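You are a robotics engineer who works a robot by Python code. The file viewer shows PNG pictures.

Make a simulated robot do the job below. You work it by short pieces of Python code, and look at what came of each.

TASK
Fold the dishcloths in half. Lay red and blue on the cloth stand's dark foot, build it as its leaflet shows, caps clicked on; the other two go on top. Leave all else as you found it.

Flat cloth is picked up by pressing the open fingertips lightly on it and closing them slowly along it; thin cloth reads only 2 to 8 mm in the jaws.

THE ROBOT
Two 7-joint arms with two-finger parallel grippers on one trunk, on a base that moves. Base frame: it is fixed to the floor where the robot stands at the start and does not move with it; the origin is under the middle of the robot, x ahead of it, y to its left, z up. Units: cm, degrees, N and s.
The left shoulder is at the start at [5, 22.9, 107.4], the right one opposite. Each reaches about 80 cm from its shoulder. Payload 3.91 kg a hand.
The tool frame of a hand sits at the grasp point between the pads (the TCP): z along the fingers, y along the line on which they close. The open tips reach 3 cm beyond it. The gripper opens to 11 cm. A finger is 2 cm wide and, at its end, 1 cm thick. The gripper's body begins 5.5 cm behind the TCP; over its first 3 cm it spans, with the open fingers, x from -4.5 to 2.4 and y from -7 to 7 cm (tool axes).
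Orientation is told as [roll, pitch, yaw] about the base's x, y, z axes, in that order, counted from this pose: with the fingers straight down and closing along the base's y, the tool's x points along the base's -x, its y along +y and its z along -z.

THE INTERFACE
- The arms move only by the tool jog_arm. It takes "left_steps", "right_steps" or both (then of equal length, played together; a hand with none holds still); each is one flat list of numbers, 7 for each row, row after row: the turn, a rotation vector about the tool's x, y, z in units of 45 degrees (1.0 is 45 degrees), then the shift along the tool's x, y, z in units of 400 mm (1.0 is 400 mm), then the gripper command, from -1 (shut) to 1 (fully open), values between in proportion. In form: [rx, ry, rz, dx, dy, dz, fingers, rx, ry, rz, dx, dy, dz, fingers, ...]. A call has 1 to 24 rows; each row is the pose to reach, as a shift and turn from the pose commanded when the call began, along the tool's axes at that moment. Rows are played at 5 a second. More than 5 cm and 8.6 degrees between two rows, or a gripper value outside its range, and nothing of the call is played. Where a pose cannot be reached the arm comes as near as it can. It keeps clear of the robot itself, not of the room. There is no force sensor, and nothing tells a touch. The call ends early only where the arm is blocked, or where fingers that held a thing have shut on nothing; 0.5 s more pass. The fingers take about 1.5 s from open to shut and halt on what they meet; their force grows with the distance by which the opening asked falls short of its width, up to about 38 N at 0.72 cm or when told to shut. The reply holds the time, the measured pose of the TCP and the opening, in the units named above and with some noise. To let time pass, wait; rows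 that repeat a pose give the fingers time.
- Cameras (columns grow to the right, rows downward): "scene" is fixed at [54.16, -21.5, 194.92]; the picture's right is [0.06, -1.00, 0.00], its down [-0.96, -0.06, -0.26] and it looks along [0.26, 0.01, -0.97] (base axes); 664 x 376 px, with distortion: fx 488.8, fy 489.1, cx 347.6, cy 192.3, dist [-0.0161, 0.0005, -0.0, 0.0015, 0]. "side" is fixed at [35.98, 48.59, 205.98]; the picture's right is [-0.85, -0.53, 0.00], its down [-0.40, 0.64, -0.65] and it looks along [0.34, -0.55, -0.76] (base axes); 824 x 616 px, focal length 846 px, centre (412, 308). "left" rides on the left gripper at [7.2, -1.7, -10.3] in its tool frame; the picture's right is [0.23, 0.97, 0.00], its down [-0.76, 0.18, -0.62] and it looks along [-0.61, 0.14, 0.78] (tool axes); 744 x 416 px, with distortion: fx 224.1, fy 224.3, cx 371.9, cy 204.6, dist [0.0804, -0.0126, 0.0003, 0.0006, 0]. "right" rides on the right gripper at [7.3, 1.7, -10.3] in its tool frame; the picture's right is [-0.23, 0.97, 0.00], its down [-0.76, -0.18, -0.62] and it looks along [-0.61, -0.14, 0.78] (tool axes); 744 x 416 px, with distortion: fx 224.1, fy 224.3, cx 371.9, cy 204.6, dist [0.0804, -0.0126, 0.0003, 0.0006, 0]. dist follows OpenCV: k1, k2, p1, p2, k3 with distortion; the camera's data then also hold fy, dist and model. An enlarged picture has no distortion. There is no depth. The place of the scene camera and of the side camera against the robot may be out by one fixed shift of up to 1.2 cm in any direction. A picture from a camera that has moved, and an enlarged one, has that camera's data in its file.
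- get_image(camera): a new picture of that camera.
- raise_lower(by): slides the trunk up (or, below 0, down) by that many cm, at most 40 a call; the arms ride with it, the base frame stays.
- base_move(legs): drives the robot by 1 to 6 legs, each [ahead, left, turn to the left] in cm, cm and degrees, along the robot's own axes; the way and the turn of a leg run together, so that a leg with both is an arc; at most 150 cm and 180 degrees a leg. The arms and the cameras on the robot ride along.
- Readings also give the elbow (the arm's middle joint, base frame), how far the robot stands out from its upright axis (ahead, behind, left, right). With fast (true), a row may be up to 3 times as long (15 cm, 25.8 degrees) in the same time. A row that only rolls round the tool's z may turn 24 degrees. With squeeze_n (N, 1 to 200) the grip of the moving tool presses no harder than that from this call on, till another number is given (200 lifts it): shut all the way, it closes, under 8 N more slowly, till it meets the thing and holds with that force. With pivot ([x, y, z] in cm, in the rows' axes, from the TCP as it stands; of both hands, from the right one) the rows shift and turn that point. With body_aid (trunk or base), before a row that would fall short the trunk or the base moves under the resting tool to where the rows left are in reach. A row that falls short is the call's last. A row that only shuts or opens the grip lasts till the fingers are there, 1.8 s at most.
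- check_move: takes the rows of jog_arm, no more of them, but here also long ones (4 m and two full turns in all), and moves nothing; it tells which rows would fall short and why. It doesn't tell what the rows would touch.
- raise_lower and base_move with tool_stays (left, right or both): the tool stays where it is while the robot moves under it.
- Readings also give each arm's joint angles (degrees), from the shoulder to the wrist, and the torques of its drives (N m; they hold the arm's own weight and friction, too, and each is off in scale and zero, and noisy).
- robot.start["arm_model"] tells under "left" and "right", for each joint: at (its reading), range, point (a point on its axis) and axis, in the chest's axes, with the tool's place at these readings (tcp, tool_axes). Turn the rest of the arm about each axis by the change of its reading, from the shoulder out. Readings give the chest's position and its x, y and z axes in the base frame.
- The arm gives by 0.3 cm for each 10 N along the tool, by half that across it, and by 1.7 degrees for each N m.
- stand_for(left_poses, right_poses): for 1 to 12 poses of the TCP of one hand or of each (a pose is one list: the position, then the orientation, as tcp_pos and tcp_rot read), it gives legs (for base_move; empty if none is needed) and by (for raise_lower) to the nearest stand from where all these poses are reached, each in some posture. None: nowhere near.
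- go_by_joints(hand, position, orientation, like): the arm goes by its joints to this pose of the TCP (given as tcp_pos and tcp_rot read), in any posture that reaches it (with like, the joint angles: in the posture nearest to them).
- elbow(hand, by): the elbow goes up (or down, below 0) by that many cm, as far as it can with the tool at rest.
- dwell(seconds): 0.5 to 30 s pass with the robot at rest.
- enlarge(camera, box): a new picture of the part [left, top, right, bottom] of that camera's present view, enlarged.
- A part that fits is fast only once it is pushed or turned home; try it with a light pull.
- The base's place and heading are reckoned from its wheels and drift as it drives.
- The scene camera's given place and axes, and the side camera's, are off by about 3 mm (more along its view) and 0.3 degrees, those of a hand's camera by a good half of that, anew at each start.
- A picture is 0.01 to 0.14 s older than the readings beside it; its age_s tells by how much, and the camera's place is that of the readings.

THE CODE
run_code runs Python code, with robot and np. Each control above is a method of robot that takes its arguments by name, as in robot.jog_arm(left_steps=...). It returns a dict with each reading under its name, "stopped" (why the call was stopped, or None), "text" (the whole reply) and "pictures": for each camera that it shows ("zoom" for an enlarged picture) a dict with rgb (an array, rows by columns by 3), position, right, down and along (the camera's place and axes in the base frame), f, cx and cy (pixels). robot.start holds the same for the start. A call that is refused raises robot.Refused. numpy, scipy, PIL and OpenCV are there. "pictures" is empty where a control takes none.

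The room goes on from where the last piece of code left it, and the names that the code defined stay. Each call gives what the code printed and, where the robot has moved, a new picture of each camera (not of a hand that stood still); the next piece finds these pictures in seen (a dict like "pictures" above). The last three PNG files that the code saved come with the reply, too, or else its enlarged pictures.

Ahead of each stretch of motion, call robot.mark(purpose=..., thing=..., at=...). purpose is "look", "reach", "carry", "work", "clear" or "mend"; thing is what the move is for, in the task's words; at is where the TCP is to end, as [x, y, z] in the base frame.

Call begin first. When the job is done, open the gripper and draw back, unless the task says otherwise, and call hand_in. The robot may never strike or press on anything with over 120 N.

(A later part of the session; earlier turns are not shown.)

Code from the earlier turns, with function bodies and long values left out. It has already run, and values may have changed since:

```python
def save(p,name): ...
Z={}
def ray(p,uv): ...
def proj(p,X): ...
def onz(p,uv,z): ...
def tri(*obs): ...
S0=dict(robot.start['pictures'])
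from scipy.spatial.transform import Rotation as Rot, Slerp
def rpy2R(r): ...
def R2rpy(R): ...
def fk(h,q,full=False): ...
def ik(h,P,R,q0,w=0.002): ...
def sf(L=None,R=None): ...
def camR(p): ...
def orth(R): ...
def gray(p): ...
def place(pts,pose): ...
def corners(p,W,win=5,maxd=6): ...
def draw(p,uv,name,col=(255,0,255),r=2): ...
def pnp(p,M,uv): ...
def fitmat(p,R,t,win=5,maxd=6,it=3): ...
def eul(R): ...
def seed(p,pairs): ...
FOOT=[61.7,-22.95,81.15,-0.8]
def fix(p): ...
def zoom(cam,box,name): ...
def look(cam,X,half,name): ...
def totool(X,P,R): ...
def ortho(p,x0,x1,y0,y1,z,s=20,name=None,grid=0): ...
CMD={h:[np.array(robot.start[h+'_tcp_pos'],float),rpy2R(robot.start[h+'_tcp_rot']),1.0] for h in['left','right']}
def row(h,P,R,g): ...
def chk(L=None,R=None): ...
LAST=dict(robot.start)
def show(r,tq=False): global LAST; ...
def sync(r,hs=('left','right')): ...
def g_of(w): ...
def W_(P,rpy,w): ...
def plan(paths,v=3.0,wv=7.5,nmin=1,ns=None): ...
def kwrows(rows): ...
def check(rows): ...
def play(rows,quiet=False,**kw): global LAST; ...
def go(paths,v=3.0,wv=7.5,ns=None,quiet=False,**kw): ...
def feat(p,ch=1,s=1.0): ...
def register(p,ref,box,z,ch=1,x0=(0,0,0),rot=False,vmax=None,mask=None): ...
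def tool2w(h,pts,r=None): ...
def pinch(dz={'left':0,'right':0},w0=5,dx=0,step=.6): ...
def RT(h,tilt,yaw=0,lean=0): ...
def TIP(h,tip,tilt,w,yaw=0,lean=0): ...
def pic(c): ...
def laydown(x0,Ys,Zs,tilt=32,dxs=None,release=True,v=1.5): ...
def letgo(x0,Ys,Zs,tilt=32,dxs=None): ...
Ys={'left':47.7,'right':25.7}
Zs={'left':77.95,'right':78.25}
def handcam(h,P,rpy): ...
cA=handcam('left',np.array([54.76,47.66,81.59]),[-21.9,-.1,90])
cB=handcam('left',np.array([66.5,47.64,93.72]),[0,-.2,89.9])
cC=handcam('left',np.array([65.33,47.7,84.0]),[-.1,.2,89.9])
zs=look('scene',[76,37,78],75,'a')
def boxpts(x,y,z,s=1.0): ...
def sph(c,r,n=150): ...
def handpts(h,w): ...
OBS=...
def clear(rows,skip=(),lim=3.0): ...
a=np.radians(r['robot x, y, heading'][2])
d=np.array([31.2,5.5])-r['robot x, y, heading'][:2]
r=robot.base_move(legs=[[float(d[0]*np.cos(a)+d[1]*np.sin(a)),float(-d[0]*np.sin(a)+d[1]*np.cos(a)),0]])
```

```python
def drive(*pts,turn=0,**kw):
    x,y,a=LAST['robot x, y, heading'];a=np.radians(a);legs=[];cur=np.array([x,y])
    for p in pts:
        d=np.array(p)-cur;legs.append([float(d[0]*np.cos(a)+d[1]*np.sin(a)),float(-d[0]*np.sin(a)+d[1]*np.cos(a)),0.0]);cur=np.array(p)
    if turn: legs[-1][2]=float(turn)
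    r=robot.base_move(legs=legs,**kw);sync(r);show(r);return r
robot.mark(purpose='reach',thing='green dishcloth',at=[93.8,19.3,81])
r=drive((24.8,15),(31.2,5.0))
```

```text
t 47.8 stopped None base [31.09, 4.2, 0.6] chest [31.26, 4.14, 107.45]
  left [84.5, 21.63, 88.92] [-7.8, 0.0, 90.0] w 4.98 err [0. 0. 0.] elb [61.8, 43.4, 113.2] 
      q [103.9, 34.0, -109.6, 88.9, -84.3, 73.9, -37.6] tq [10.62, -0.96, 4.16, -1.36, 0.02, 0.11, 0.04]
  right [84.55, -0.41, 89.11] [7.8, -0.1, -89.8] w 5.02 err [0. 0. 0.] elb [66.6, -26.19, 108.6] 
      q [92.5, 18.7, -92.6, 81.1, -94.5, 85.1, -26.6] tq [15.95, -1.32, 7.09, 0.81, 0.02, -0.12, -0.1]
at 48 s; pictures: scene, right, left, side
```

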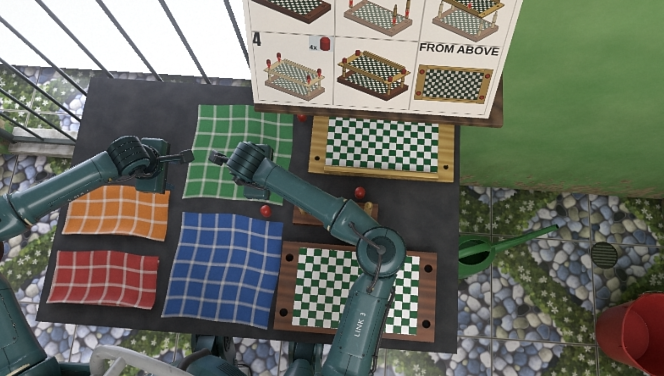

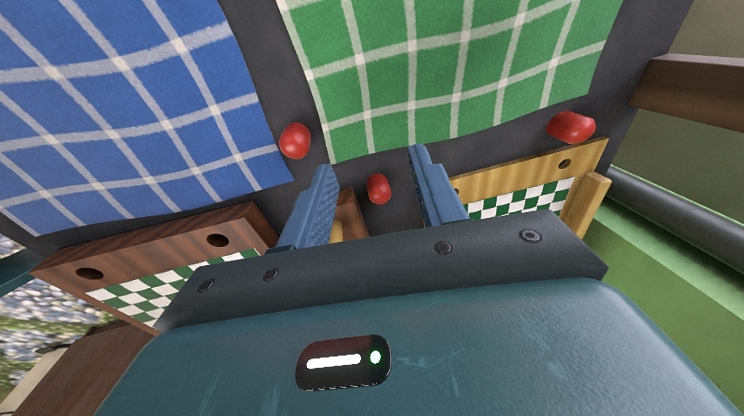

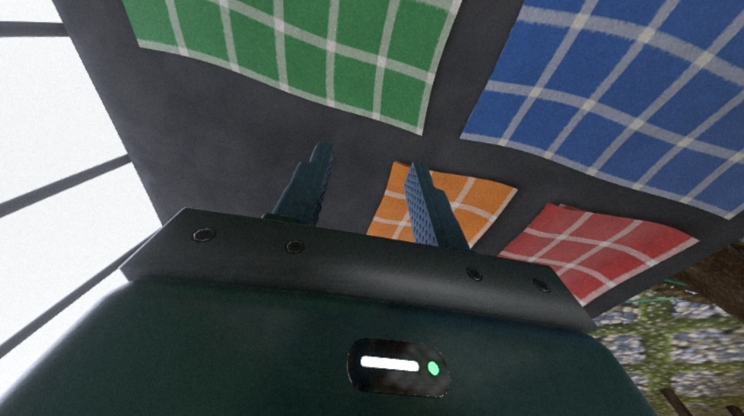

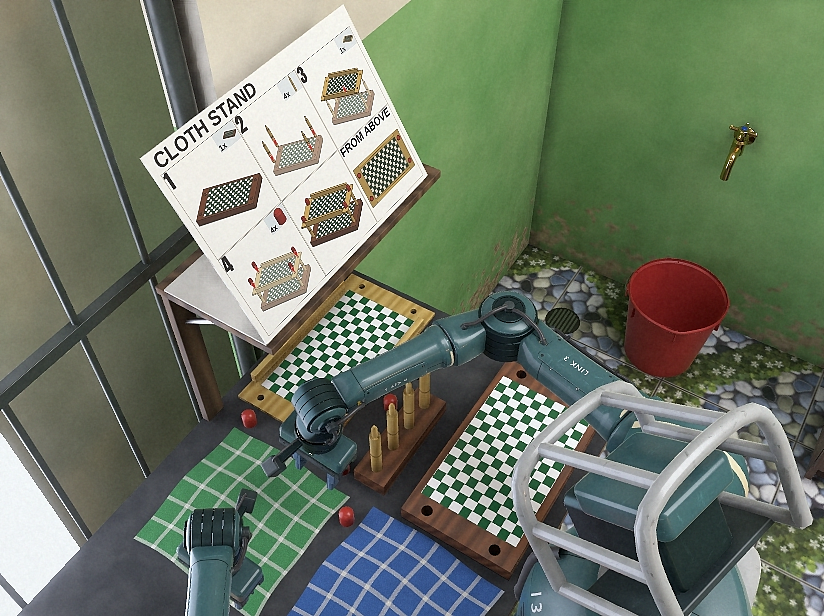

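```python
for h,box in[('left',(82.3,104,8,20)),('right',(82.3,103,-3.3,9))]:
    print(h,register(seen[h],Z['c_far'],box,77.85,ch=0,vmax=135),register(seen[h],Z['c_far'],box,77.85,ch=0,vmax=135,rot=True))
ortho(Z['s_cl'],78,110,-10,24,77.85,22,'b.png',5)
rows=plan({'left':[TIP('left',[91.5,20,82],3,5),TIP('left',[93.9,19.4,80.3],0,5)],'right':[TIP('right',[91.5,-2,82],3,5),TIP('right',[93.8,-2.7,80.5],0,5)]},v=2)
print(check(rows),clear(rows))
print(check({'left':[TIP('left',[94.3,19.4,77.5],0,5)],'right':[TIP('right',[94.3,-2.7,77.5],0,5)]}))
```

```text
left (array([ 0.08,  0.1 , -0.06,  0.  ,  0.  ,  0.  ]), 0.16567462883480313) (array([ 0.25, -0.04,  0.05,  0.21,  0.39,  0.56]), 0.1118147948850163)
right (array([-0.03,  0.56,  0.18,  0.  ,  0.  ,  0.  ]), 0.25650351676105) (array([-0.17,  0.41,  0.12,  0.18, -0.27,  0.62]), 0.1962654806270582)
every row is in reach {'right:ledge': np.float64(1.8), 'right:post1': np.float64(2.5)}
every row is in reach
at 48 s; pictures: scene, side, b.png
```

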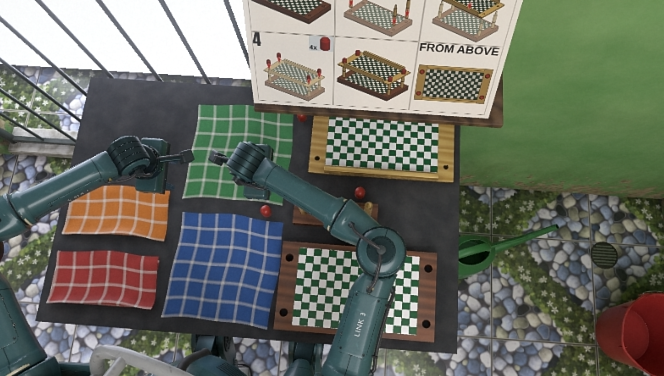

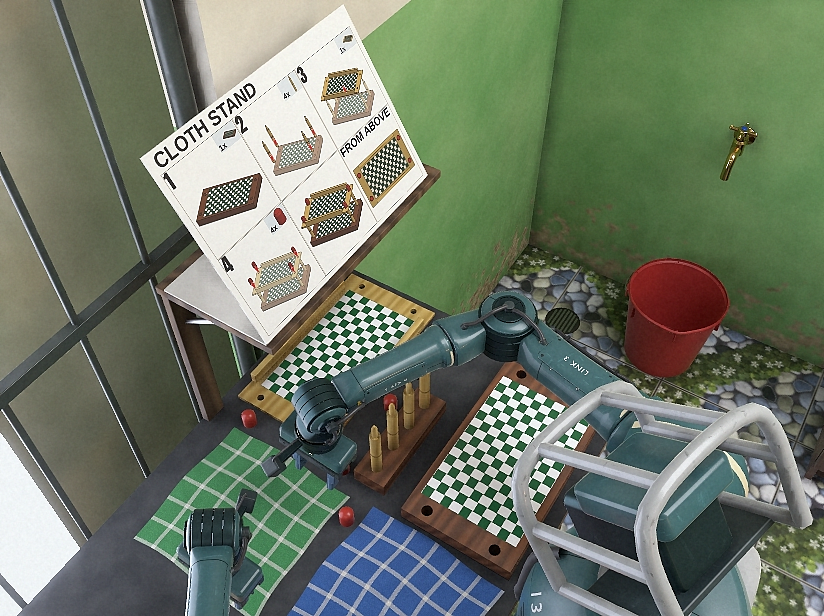

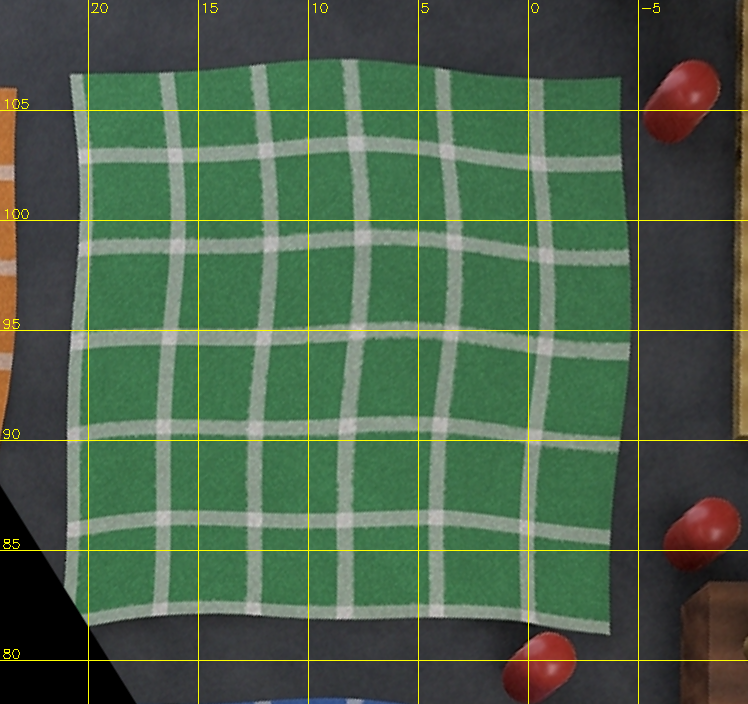

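```python
robot.mark(purpose='reach',thing='green dishcloth',at=[93.93,19.5,80.7])
P={'left':[TIP('left',[91,20.3,81.3],4,5),TIP('left',[93.93,19.5,79],0,5),TIP('left',[93.93,19.5,77.65],0,5)],'right':[TIP('right',[91,-1.6,81.5],4,5),TIP('right',[93.7,-2.4,79.4],0,5),TIP('right',[93.7,-2.4,78.05],0,5)]}
print(clear(plan(P,v=2)))
r=go(P,ns=[4,3,3])
e=[r[h+'_tcp_pos'][2]-CMD[h][0][2] for h in['left','right']];print(e)
for h,box in[('left',(82.3,104,10,20)),('right',(82.3,103,-3.3,7))]:
    print(h,register(pic(h),Z['c_far'],box,77.85,ch=0,vmax=135))
```

```text
{'right:ledge': np.float64(2.5), 'right:post1': np.float64(2.7)}
t 50.0 stopped None base [31.05, 4.18, 0.6] chest [31.11, 4.21, 107.44]
  left [93.84, 19.51, 80.93] [-0.2, 0.3, 90.1] w 4.98 err [-0.09  0.01  0.28] elb [66.6, 31.0, 105.69] 
      q [87.9, 9.7, -106.6, 38.0, -77.6, 77.7, -63.4] tq [10.75, -0.59, 1.88, -1.21, 0.02, -0.06, -0.04]
  right [93.6, -2.36, 81.25] [-0.1, 0.1, -90.1] w 5.02 err [-0.1   0.04  0.2 ] elb [67.2, -16.3, 103.9] 
      q [83.5, 0.2, -92.7, 30.8, -90.9, 83.1, -58.3] tq [16.7, -1.57, 3.68, 0.84, 0.05, 0.06, -0.16]
[np.float64(0.28000000000000114), np.float64(0.20000000000000284)]
left (array([-0.01,  0.1 , -0.09,  0.  ,  0.  ,  0.  ]), 0.22154150066617642)
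right (array([-0.14,  0.56,  0.08,  0.  ,  0.  ,  0.  ]), 0.3375234185923122)
at 50 s; pictures: scene, right, left, side
```

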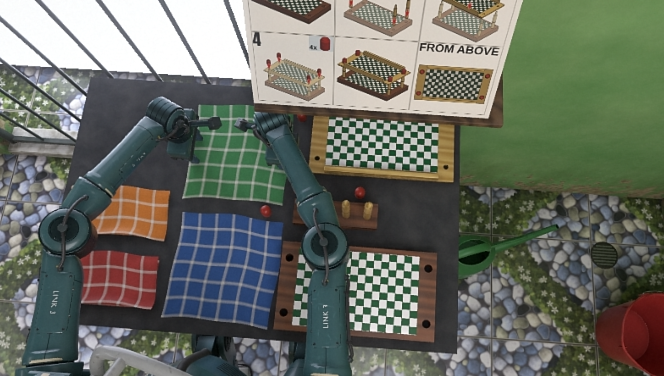

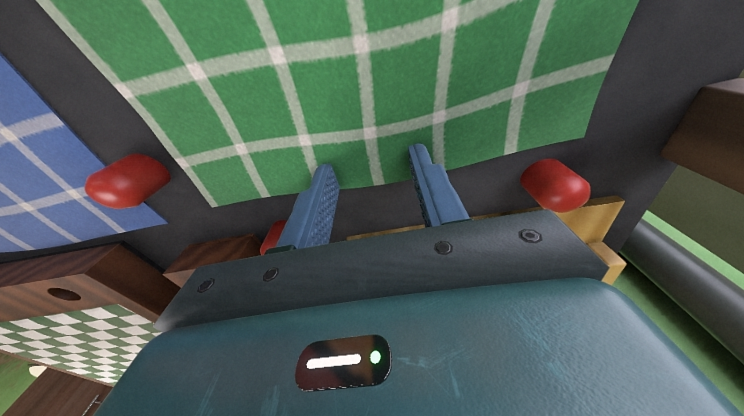

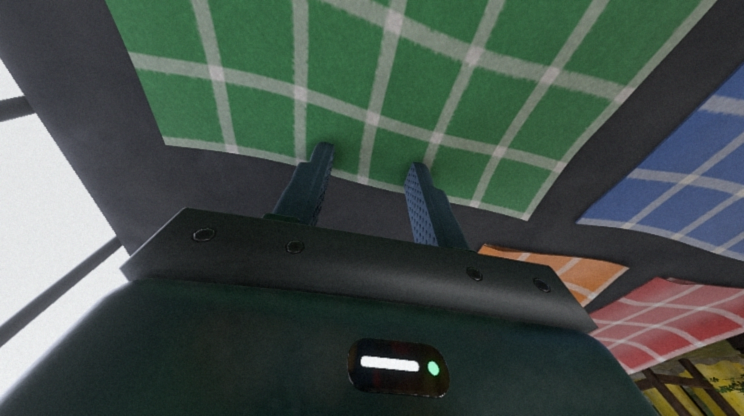

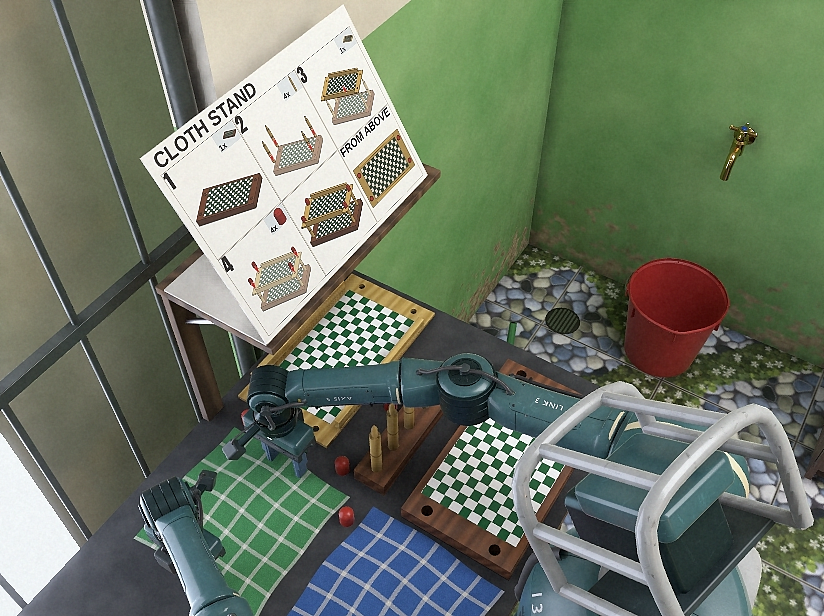

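```python
robot.mark(purpose='work',thing='green dishcloth',at=[95.5,25.5,93.2])
r=pinch({'left':.03,'right':-.03})
Zs={'left':77.93,'right':78.25};Y0={'left':19.5,'right':-2.4};X0={'left':93.88,'right':93.65}
P={h:[TIP(h,[X0[h],Y0[h]+.7,Zs[h]+3],8,0),TIP(h,[95,Y0[h]+3.7,Zs[h]+8],22,0),TIP(h,[96.8,Y0[h]+6,Zs[h]+12.8],28,0)] for h in Y0}
rows=plan(P,v=[1.3,2,2]);c=clear(rows);print(c,check(rows))
if min(r['left_gripper_width'],r['right_gripper_width'])>0.12 and min([v for k,v in c.items()]+[9])>1.5:
    r=go(P,v=[1.3,2,2])
```

```text
t 53.8 stopped None base [31.04, 4.18, 0.6] chest [31.09, 4.23, 107.43]
  left [93.87, 19.52, 80.91] [-0.4, 0.3, 90.1] w 0.23 err [-0.06  0.02  0.23] elb [66.6, 31.0, 105.69] 
      q [87.8, 9.7, -106.6, 38.0, -77.7, 77.6, -63.4] tq [11.29, -0.42, 1.94, -1.18, 0.07, 0.06, 0.03]
  right [93.59, -2.32, 81.23] [0.4, 0.2, -89.9] w 0.23 err [-0.11  0.08  0.21] elb [67.29, -16.6, 103.91] 
      q [83.5, 0.9, -92.7, 32.1, -91.0, 82.6, -57.8] tq [15.76, -0.26, 2.74, 0.87, -0.02, 0.21, -0.12]
{'right:ledge': np.float64(1.8)} every row is in reach
t 56.2 stopped None base [31.04, 4.18, 0.6] chest [31.15, 4.22, 107.47]
  left [95.29, 25.56, 93.49] [-28.2, 0.1, 90.0] w 0.23 err [-0.1   0.06  0.11] elb [61.89, 42.8, 113.89] 
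      q [105.0, 32.8, -110.0, 75.7, -94.5, 60.9, -44.7] tq [11.47, -0.68, 4.11, -1.67, -0.36, -0.11, 0.06]
  right [95.33, 3.64, 93.81] [28.3, 0.0, -90.0] w 0.23 err [-0.06  0.04  0.11] elb [67.39, -19.7, 110.59] 
      q [96.1, 6.5, -94.9, 60.7, -106.4, 73.5, -31.7] tq [16.63, -1.18, 6.21, -0.15, -0.33, -0.21, -0.19]
at 56 s; pictures: scene, right, left, side
```

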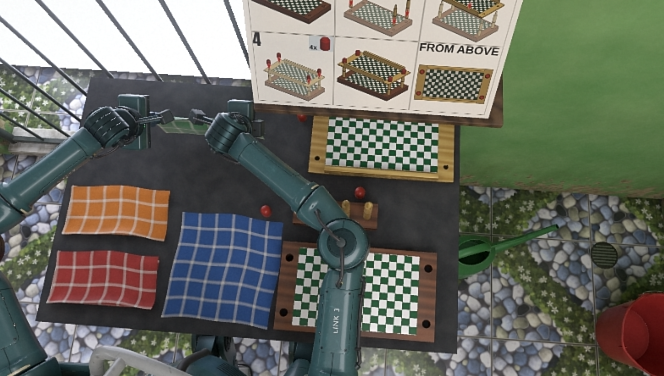

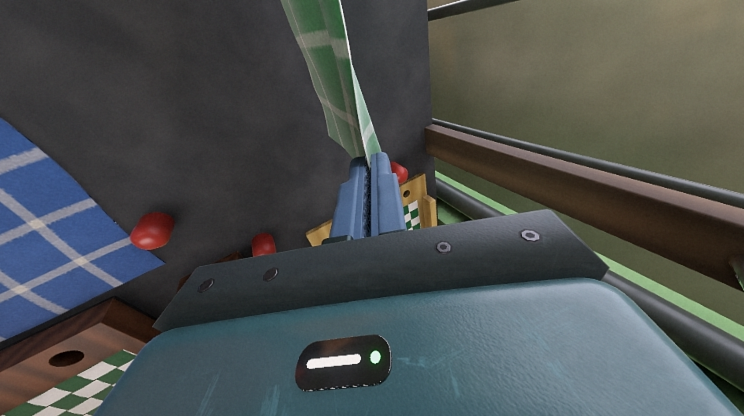

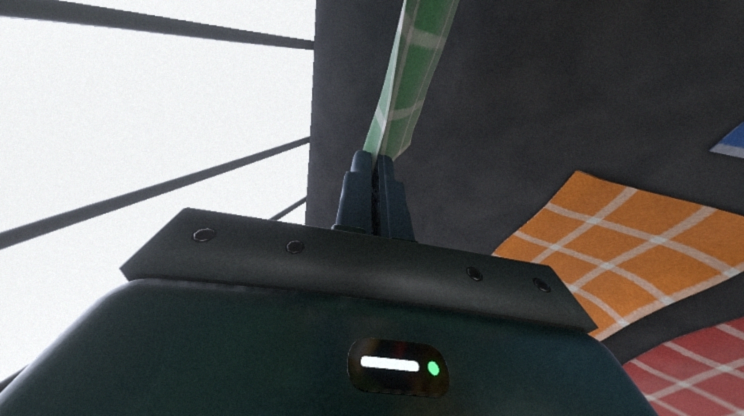

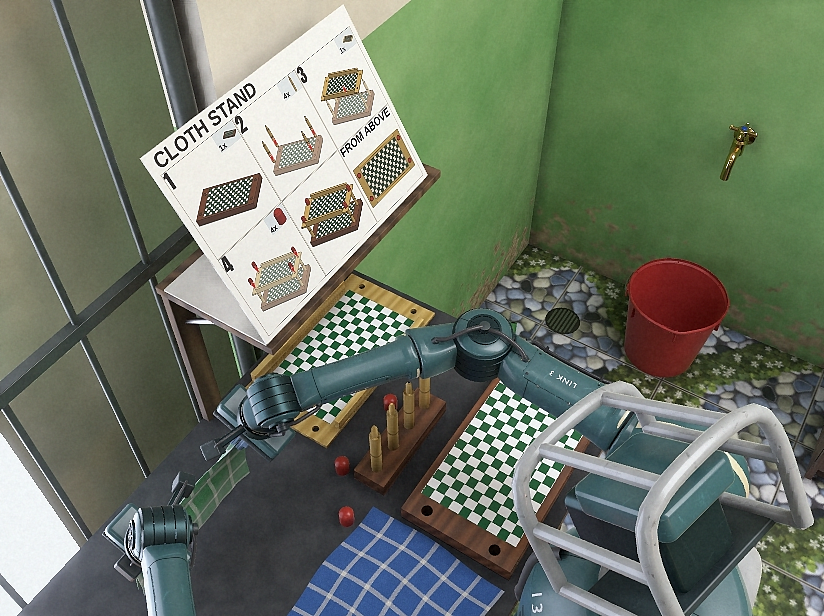

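```python
Ys={'left':25.5,'right':3.6};Zs={'left':77.95,'right':78.27}
prof=[(0,11.0,28),(-2.7,8.7,29),(-5.7,5.7,30),(-8.4,2.7,31),(-10.4,0.95,32)]
P={h:[TIP(h,[96.6+x,Ys[h],Zs[h]+hh],t,0) for x,hh,t in prof] for h in Ys}
print(clear(plan(P,v=1.6)))
robot.mark(purpose='work',thing='green dishcloth',at=[84.6,25.5,81.5])
r=go(P,v=1.6,quiet=True)
robot.mark(purpose='clear',thing='green dishcloth',at=[82.9,25.5,84.5])
r=go(letgo(96.6,Ys,Zs),ns=[3,3],quiet=True)
P={'left':[TIP('left',[76,23.5,83.5],12,5,-1),TIP('left',[67.5,20,82.5],2,5,-2.6),TIP('left',[65.3,19.5,80.5],0,5,-2.6)],
   'right':[TIP('right',[75.5,1.6,84],12,5,-1),TIP('right',[66.6,-1.9,83],2,5,-2.6),TIP('right',[64.25,-2.3,80.8],0,5,-2.6)]}
print(clear(plan(P,v=2.5)))
robot.mark(purpose='reach',thing='blue dishcloth',at=[65.3,19.5,80.7])
r=go(P,v=[3,3,1.6])
for h,box in[('left',(54,76.5,9,20.2)),('right',(53,75.5,-2.5,9))]:
    print(h,register(pic(h),Z['c_near'],box,77.85,ch=0,vmax=135))
look('side',[91,14,78],130,'a');
```

```text
{'right:ledge': np.float64(2.2), 'right:capC': np.float64(2.7)}
{'right:capC': np.float64(1.4), 'right:foot': np.float64(1.3)}
t 64.4 stopped None base [31.04, 4.18, 0.6] chest [31.15, 4.22, 107.53]
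  left [65.32, 19.59, 83.51] [-0.2, 0.0, 87.4] w 4.95 err [0.02 0.09 0.01] elb [59.0, 47.2, 112.51] 
      q [104.1, 42.7, -116.3, 127.0, -91.7, 70.5, -11.2] tq [8.47, -0.8, 3.72, -0.08, 0.14, 0.17, 0.04]
  right [64.24, -2.22, 83.81] [0.2, 0.0, -92.8] w 5.05 err [-0.01  0.08  0.01] elb [64.41, -32.1, 106.39] 
      q [88.2, 30.2, -97.8, 123.3, -96.3, 83.6, 7.1] tq [11.59, -1.47, 6.21, 1.67, 0.12, -0.06, -0.1]
left (array([ 0.14, -0.07,  0.02,  0.  ,  0.  ,  0.  ]), 0.22968133814940983)
right (array([-0.05,  0.32,  0.14,  0.  ,  0.  ,  0.  ]), 0.31069691734851423)
at 64 s; pictures: scene, right, left, side, a.png
```

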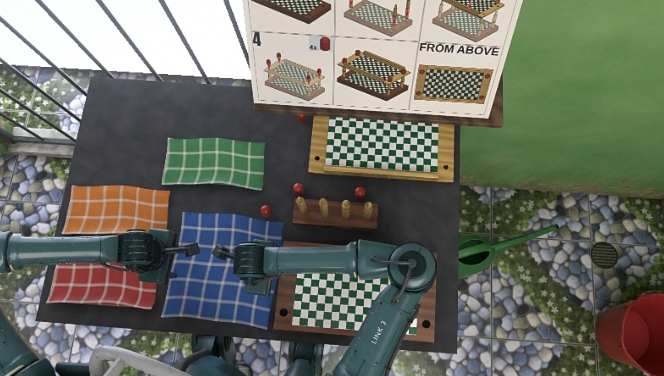

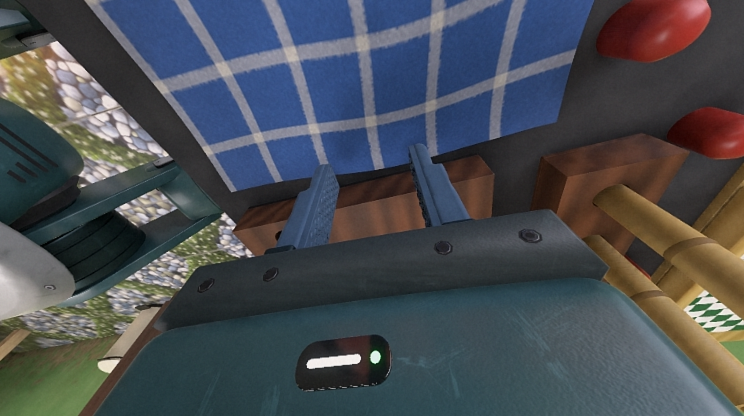

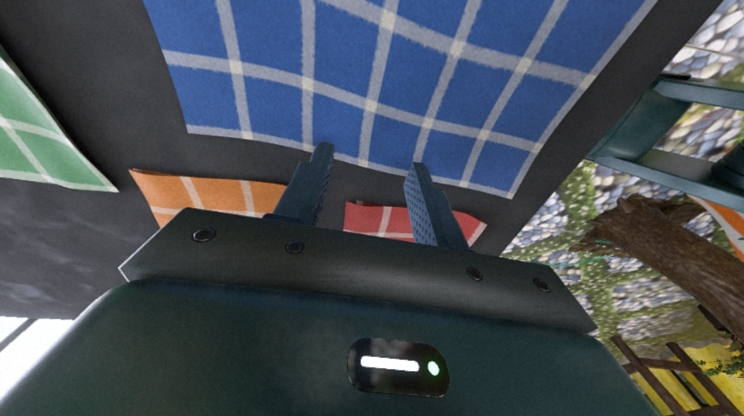

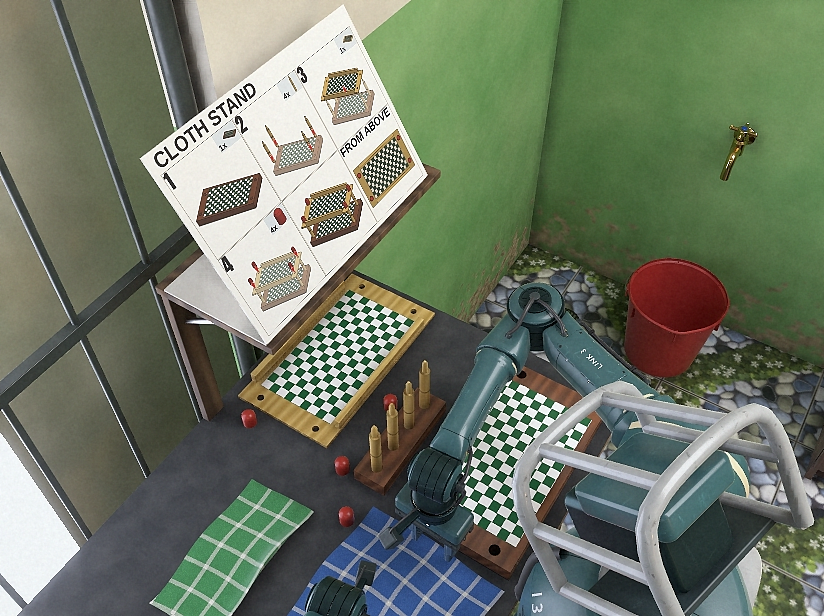

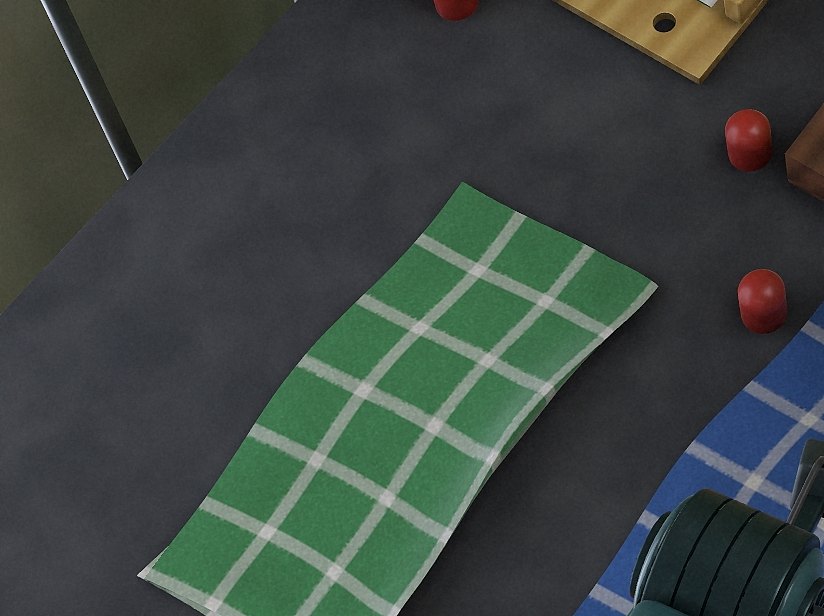

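```python
robot.mark(purpose='reach',thing='blue dishcloth',at=[65.3,19.55,80.75])
r=go({'left':[TIP('left',[65.3,19.55,77.76],0,5,-2.6)],'right':[TIP('right',[64.2,-2.35,78.03],0,5,-2.6)]},ns=[4],quiet=True)
e=[r[h+'_tcp_pos'][2]-CMD[h][0][2] for h in['left','right']];print(e)
if min(e)>0.1 and max(e)<0.5:
    robot.mark(purpose='work',thing='blue dishcloth',at=[72,17.5,97.5])
    r=pinch({'left':e[0]-.25,'right':e[1]-.25})
    if min(r['left_gripper_width'],r['right_gripper_width'])>0.12:
        P={'left':[TIP('left',[65.3,19.55,81],0,0,-2.6),TIP('left',[66,19.55,89.5],1,0,-2),TIP('left',[70,17.5,94.4],3,0,-.8)],
           'right':[TIP('right',[64.2,-2.35,81.3],0,0,-2.6),TIP('right',[65.1,-2.36,89.8],1,0,-2),TIP('right',[69.55,-4.42,94.7],3,0,-.8)]}
        print(clear(plan(P,v=2)))
        r=go(P,v=[1.3,2,2])
```

```text
[np.float64(0.29999999999999716), np.float64(0.25)]
t 69.3 stopped None base [31.05, 4.18, 0.6] chest [31.13, 4.19, 107.43]
  left [65.3, 19.59, 81.05] [-0.2, 0.0, 87.3] w 0.23 err [0.   0.04 0.24] elb [59.62, 46.8, 111.5] 
      q [101.9, 41.6, -119.0, 125.9, -95.3, 67.8, -10.4] tq [7.1, -0.49, 2.4, 0.03, 0.1, 0.4, 0.02]
  right [64.25, -2.21, 81.28] [0.4, 0.0, -92.7] w 0.23 err [0.05 0.14 0.25] elb [64.41, -31.9, 104.89] 
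      q [85.5, 29.8, -100.0, 122.3, -100.3, 81.8, 7.2] tq [9.58, -1.26, 4.93, 2.47, 0.49, -0.15, -0.11]
{'right:foot': np.float64(1.4)}
t 72.3 stopped None base [31.04, 4.18, 0.6] chest [31.14, 4.21, 107.55]
  left [69.89, 17.56, 97.49] [-2.9, 0.1, 89.1] w 0.23 err [0.05 0.06 0.09] elb [57.99, 45.49, 119.1] 
      q [118.5, 39.0, -105.4, 116.4, -71.7, 82.5, -18.3] tq [8.21, -1.38, 3.75, -1.75, -0.05, 0.16, 0.11]
  right [69.42, -4.32, 97.79] [3.1, 0.0, -90.7] w 0.23 err [0.03 0.1  0.09] elb [63.01, -33.7, 113.2] 
      q [101.8, 33.5, -85.3, 115.0, -79.4, 95.5, -6.2] tq [11.8, -1.43, 6.31, 0.18, -0.07, -0.02, -0.1]
at 72 s; pictures: scene, right, left, side
```

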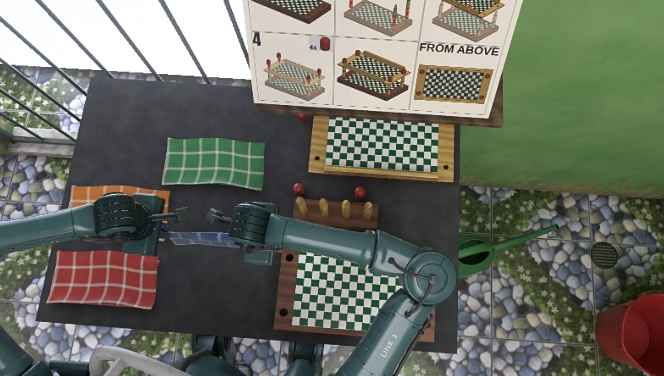

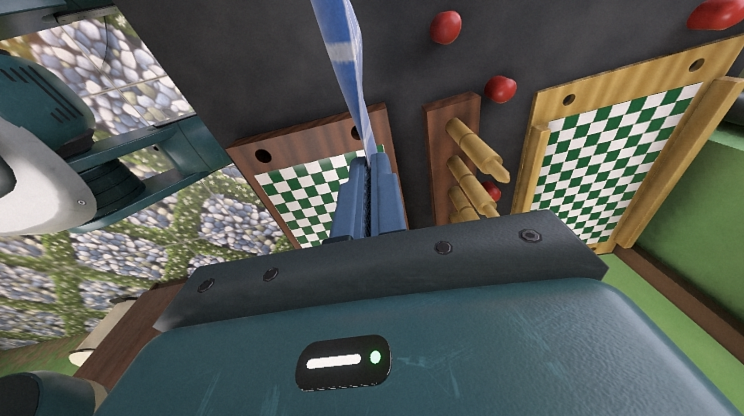

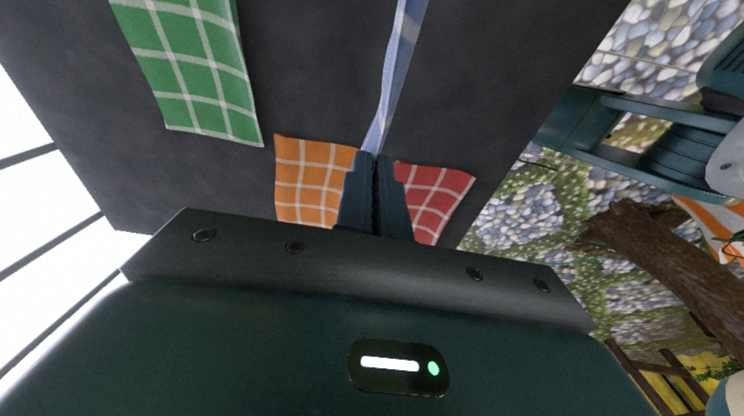

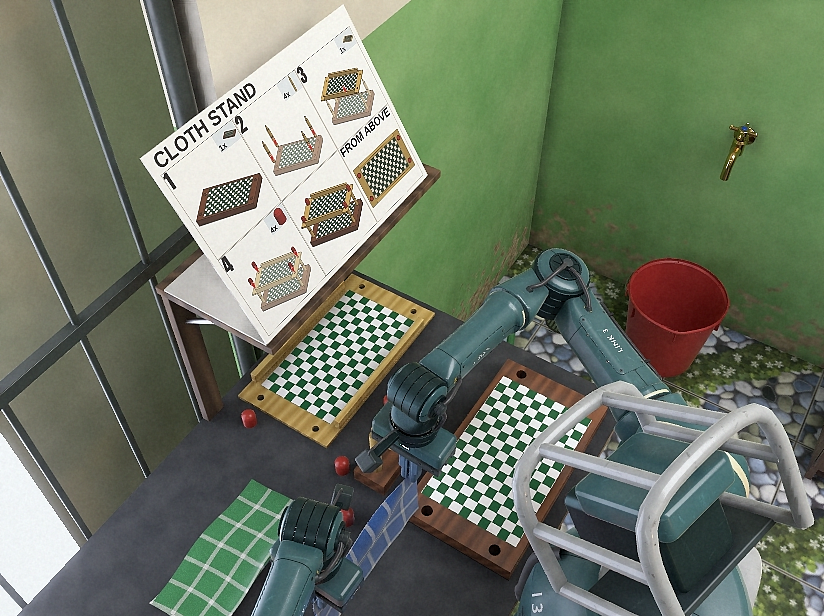

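```python
robot.mark(purpose='carry',thing='blue dishcloth',at=[56.3,-11.9,85])
r=drive((19.5,-10))
def matoff(h,pose,x0=(0,0,0),box=None):
    p=pic(h) if box is None else zoom(h,box,'m_'+h)
    R0_=Rot.from_euler('z',pose[3],degrees=True).as_matrix()
    R,t,n,e=fitmat(p,R0_,np.array(pose[:3])+x0,4 if box is None else 7,5 if box is None else 10)
    return t-np.array(pose[:3]),eul(R)-[0,0,pose[3]],n,round(float(e),2)
try: print(matoff('right',FOOT,(0,.3,.1)))
except Exception as ex: print(ex)
```

```text
t 74.4 stopped None base [19.5, -10.38, 0.9] chest [19.57, -10.27, 107.53]
  left [58.26, 3.12, 97.44] [-2.9, 0.1, 89.2] w 0.23 err [0. 0. 0.] elb [46.4, 31.08, 119.1] 
      q [118.5, 39.0, -105.4, 116.4, -71.7, 82.4, -18.2] tq [8.12, -0.87, 3.86, -1.86, 0.04, 0.22, 0.06]
  right [57.78, -18.79, 97.78] [3.1, 0.0, -90.6] w 0.23 err [0. 0. 0.] elb [51.51, -48.2, 113.2] 
      q [101.8, 33.6, -85.3, 115.1, -79.4, 95.5, -6.1] tq [12.11, -1.7, 6.3, -0.66, -0.01, 0.13, -0.1]
(array([ 0.14,  0.38, -0.04]), array([ 0.27, -0.2 ,  0.53]), 82, 0.11)
at 74 s; pictures: scene, right, left, side
```

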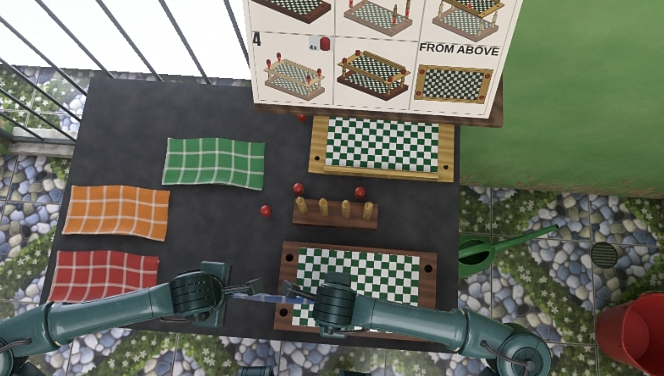

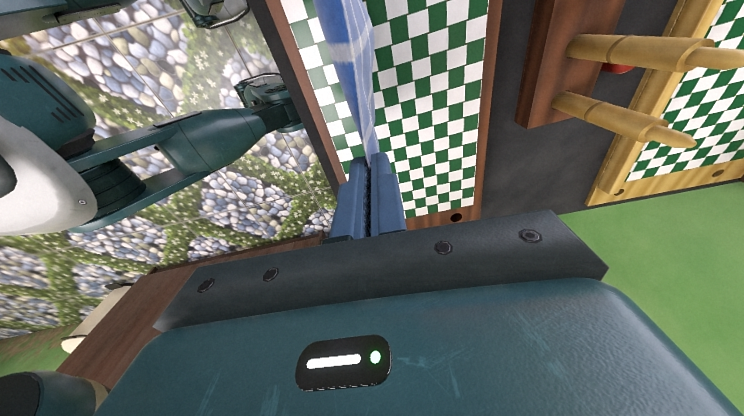

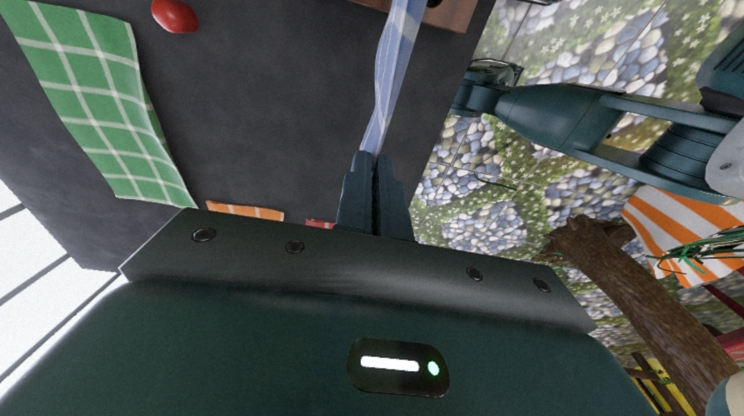

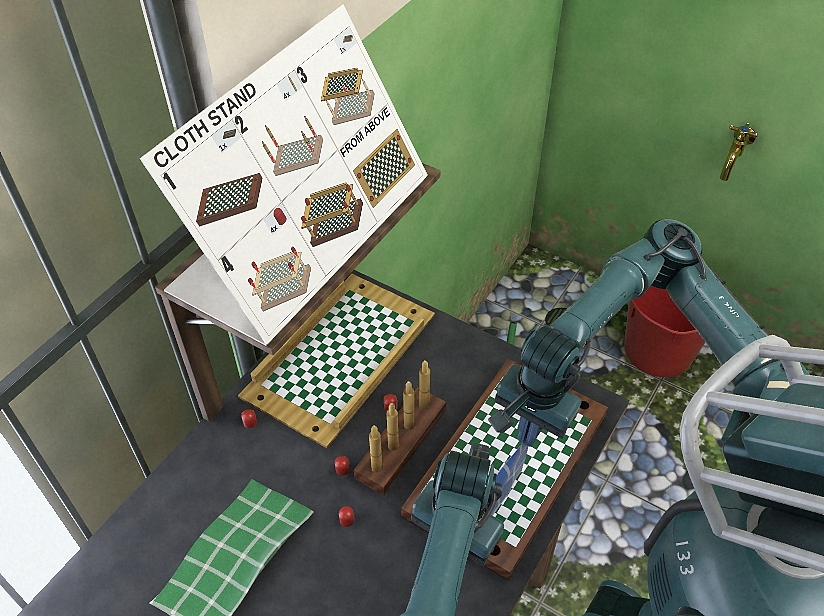

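```python
Ys={'left':-11.9,'right':-33.8};Zs={'left':81.35,'right':81.65};dxs={'left':.2,'right':-.2};x0=67.0
P={h:[TIP(h,[x0+.4+dxs[h],Ys[h],Zs[h]+12.8],3,0,-.8)] for h in Ys}
L=laydown(x0,Ys,Zs,26,dxs);G=letgo(x0,Ys,Zs,24,dxs)
allp={h:P[h]+L[h]+G[h] for h in Ys};rows=plan(allp,v=2);print(check(rows),clear(rows,skip=['foot']))
robot.mark(purpose='carry',thing='blue dishcloth',at=[55.5,-11.9,85])
if 'every row' in check(rows):
    r=go(P,v=2.0,quiet=True)
    r=go(L,v=1.6,quiet=True)
    robot.mark(purpose='clear',thing='blue dishcloth',at=[53.8,-11.9,88])
    r=go(G,ns=[3,3])
```

```text
right hand would fall short: row 21, 22, 23 (row 21: joint 4 at its end (1 is at the shoulder); short by 0.6 cm and 1.0 degrees; the last pose is in reach with the trunk moved by 5.0 cm; with body_aid the robot looks for a place from which the rows are in reach) {}
at 76 s; pictures: scene, side
```

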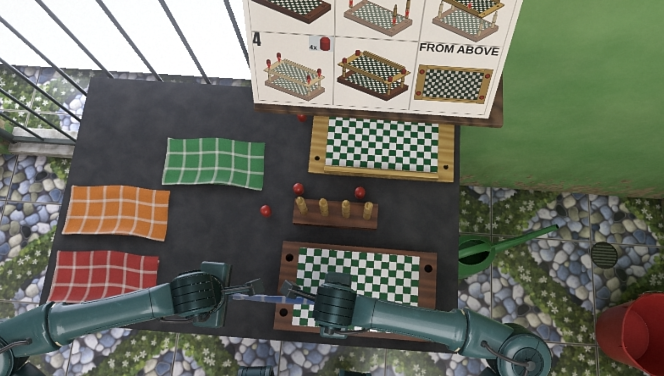

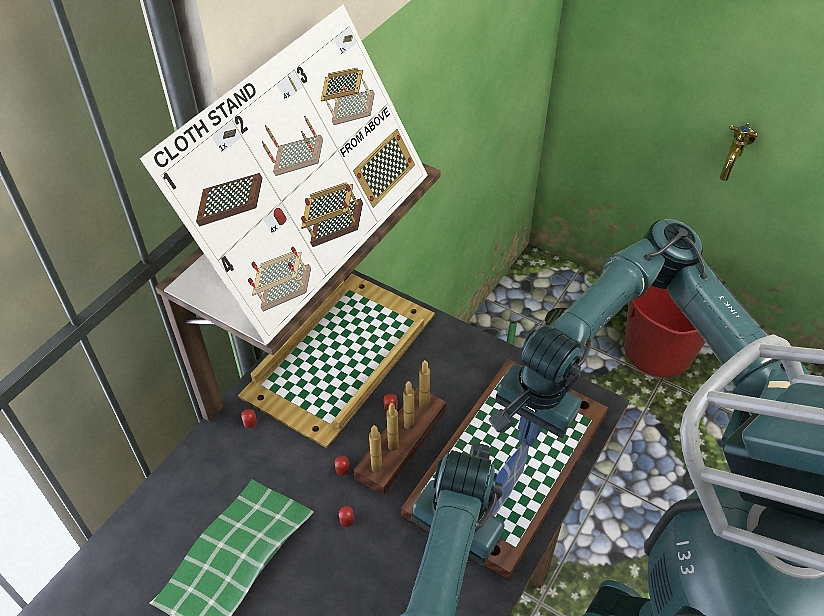

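```python
L=laydown(x0,Ys,Zs,20,dxs);G=letgo(x0,Ys,Zs,18.5,dxs)
allp={h:P[h]+L[h]+G[h] for h in Ys};rows=plan(allp,v=2);c=check(rows);print(c)
robot.mark(purpose='carry',thing='blue dishcloth',at=[55.7,-11.9,85])
if 'every row' in c:
    r=go(P,v=2.0,quiet=True)
    r=go(L,v=1.6,quiet=True)
    robot.mark(purpose='clear',thing='blue dishcloth',at=[54,-11.9,88])
    r=go(G,ns=[3,3])
    look('scene',[61.7,-23,81],95,'a')
```

```text
every row is in reach
t 82.6 stopped None base [19.47, -10.42, 0.9] chest [19.53, -10.31, 107.53]
  left [53.94, -11.96, 88.09] [-14.8, -0.1, 89.9] w 3.63 err [-0.09 -0.06  0.04] elb [53.0, 15.09, 119.01] 
      q [112.9, 7.2, -111.0, 117.5, -92.0, 68.5, 18.3] tq [8.56, 0.82, 3.65, -1.31, -0.22, 0.26, 0.1]
  right [53.56, -33.85, 88.34] [14.8, 0.3, -90.0] w 3.6 err [-0.07 -0.05 -0.01] elb [37.09, -61.69, 107.21] 
      q [88.2, 71.3, -90.2, 141.6, -105.8, 84.3, -17.9] tq [6.63, -1.72, 5.61, 1.26, -0.18, -0.11, -0.13]
at 83 s; pictures: scene, right, left, side, a.png
```

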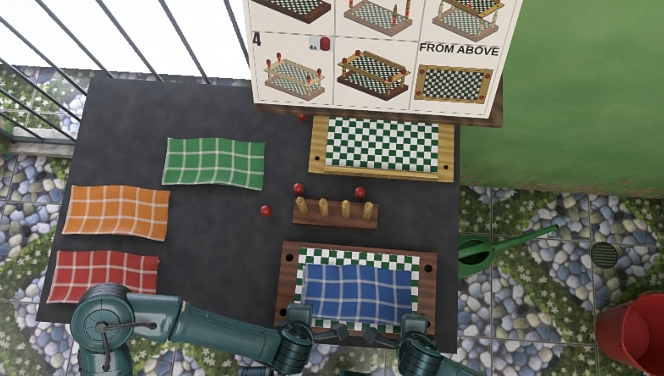

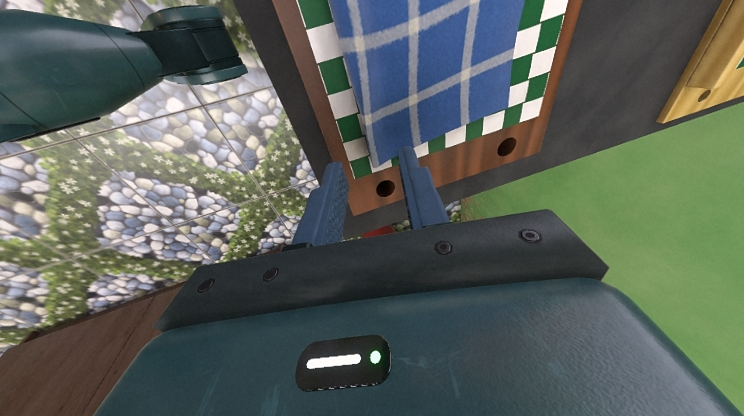

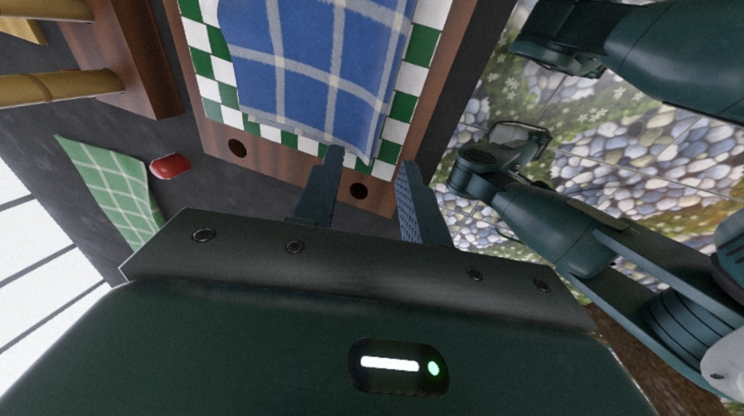

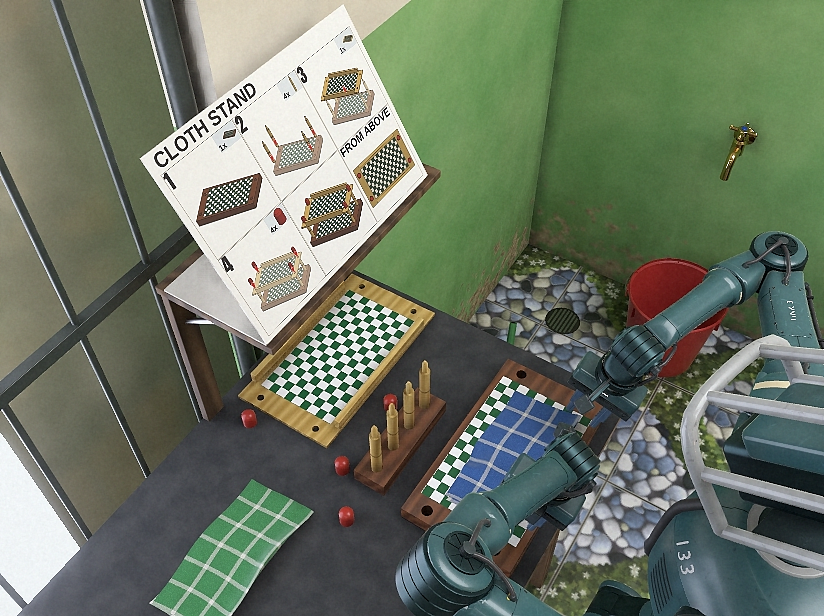

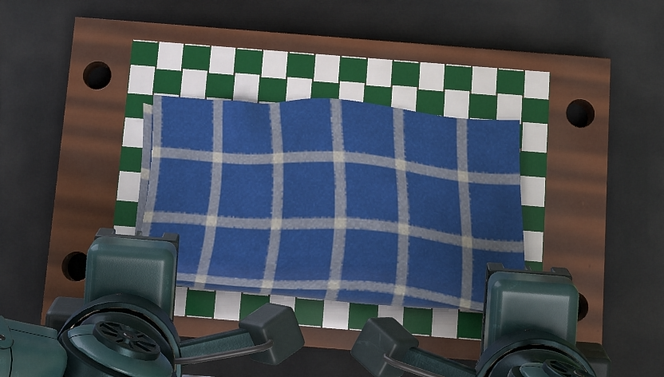

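```python
look('scene',[58,37,78],68,'red_ref')
robot.mark(purpose='reach',thing='red dishcloth',at=[55,47.5,81])
r=drive((19.5,25))
P={'left':[TIP('left',[55.2,44,84],3,4.2),TIP('left',[55.2,47.4,81.6],0,4.2)],'right':[TIP('right',[55.1,22.1,84.3],3,4.2),TIP('right',[55.1,25.7,81.9],0,4.2)]}
r=go(P,v=[3.5,2])
zoom('left',[270,0,520,180],'hl');zoom('right',[220,0,470,180],'hr');
```

```text
t 86.3 stopped None base [19.51, 25.08, 1.8] chest [19.42, 24.88, 107.53]
  left [53.89, 23.62, 88.11] [-14.8, -0.1, 90.5] w 3.63 err [0. 0. 0.] elb [52.6, 50.71, 118.99] 
      q [112.9, 7.2, -111.0, 117.5, -92.0, 68.5, 18.3] tq [8.51, 0.3, 3.67, -1.45, -0.11, 0.29, 0.07]
  right [53.73, 1.7, 88.31] [14.8, 0.3, -89.4] w 3.6 err [0. 0. 0.] elb [37.59, -26.31, 107.21] 
      q [88.2, 71.2, -90.3, 141.6, -105.9, 84.3, -17.9] tq [7.48, -0.52, 5.57, 1.17, -0.09, -0.15, -0.21]
t 89.2 stopped None base [19.51, 25.1, 1.8] chest [19.42, 24.91, 107.54]
  left [55.2, 47.32, 84.65] [0.1, 0.1, 90.0] w 4.22 err [ 0.   -0.08  0.05] elb [42.0, 72.18, 114.31] 
      q [113.1, 53.1, -125.1, 125.3, -87.7, 69.0, -23.9] tq [7.88, -2.75, 3.74, -0.16, 0.24, 0.22, 0.09]
  right [55.0, 25.66, 84.92] [0.1, -0.3, -90.2] w 4.19 err [-0.1  -0.04  0.02] elb [55.19, -4.31, 104.3] 
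      q [84.0, 17.1, -90.8, 109.9, -96.4, 89.9, 4.5] tq [12.5, -1.15, 6.59, 1.8, 0.06, -0.04, -0.08]
at 89 s; pictures: scene, right, left, side, red_ref.png, hl.png, hr.png
```

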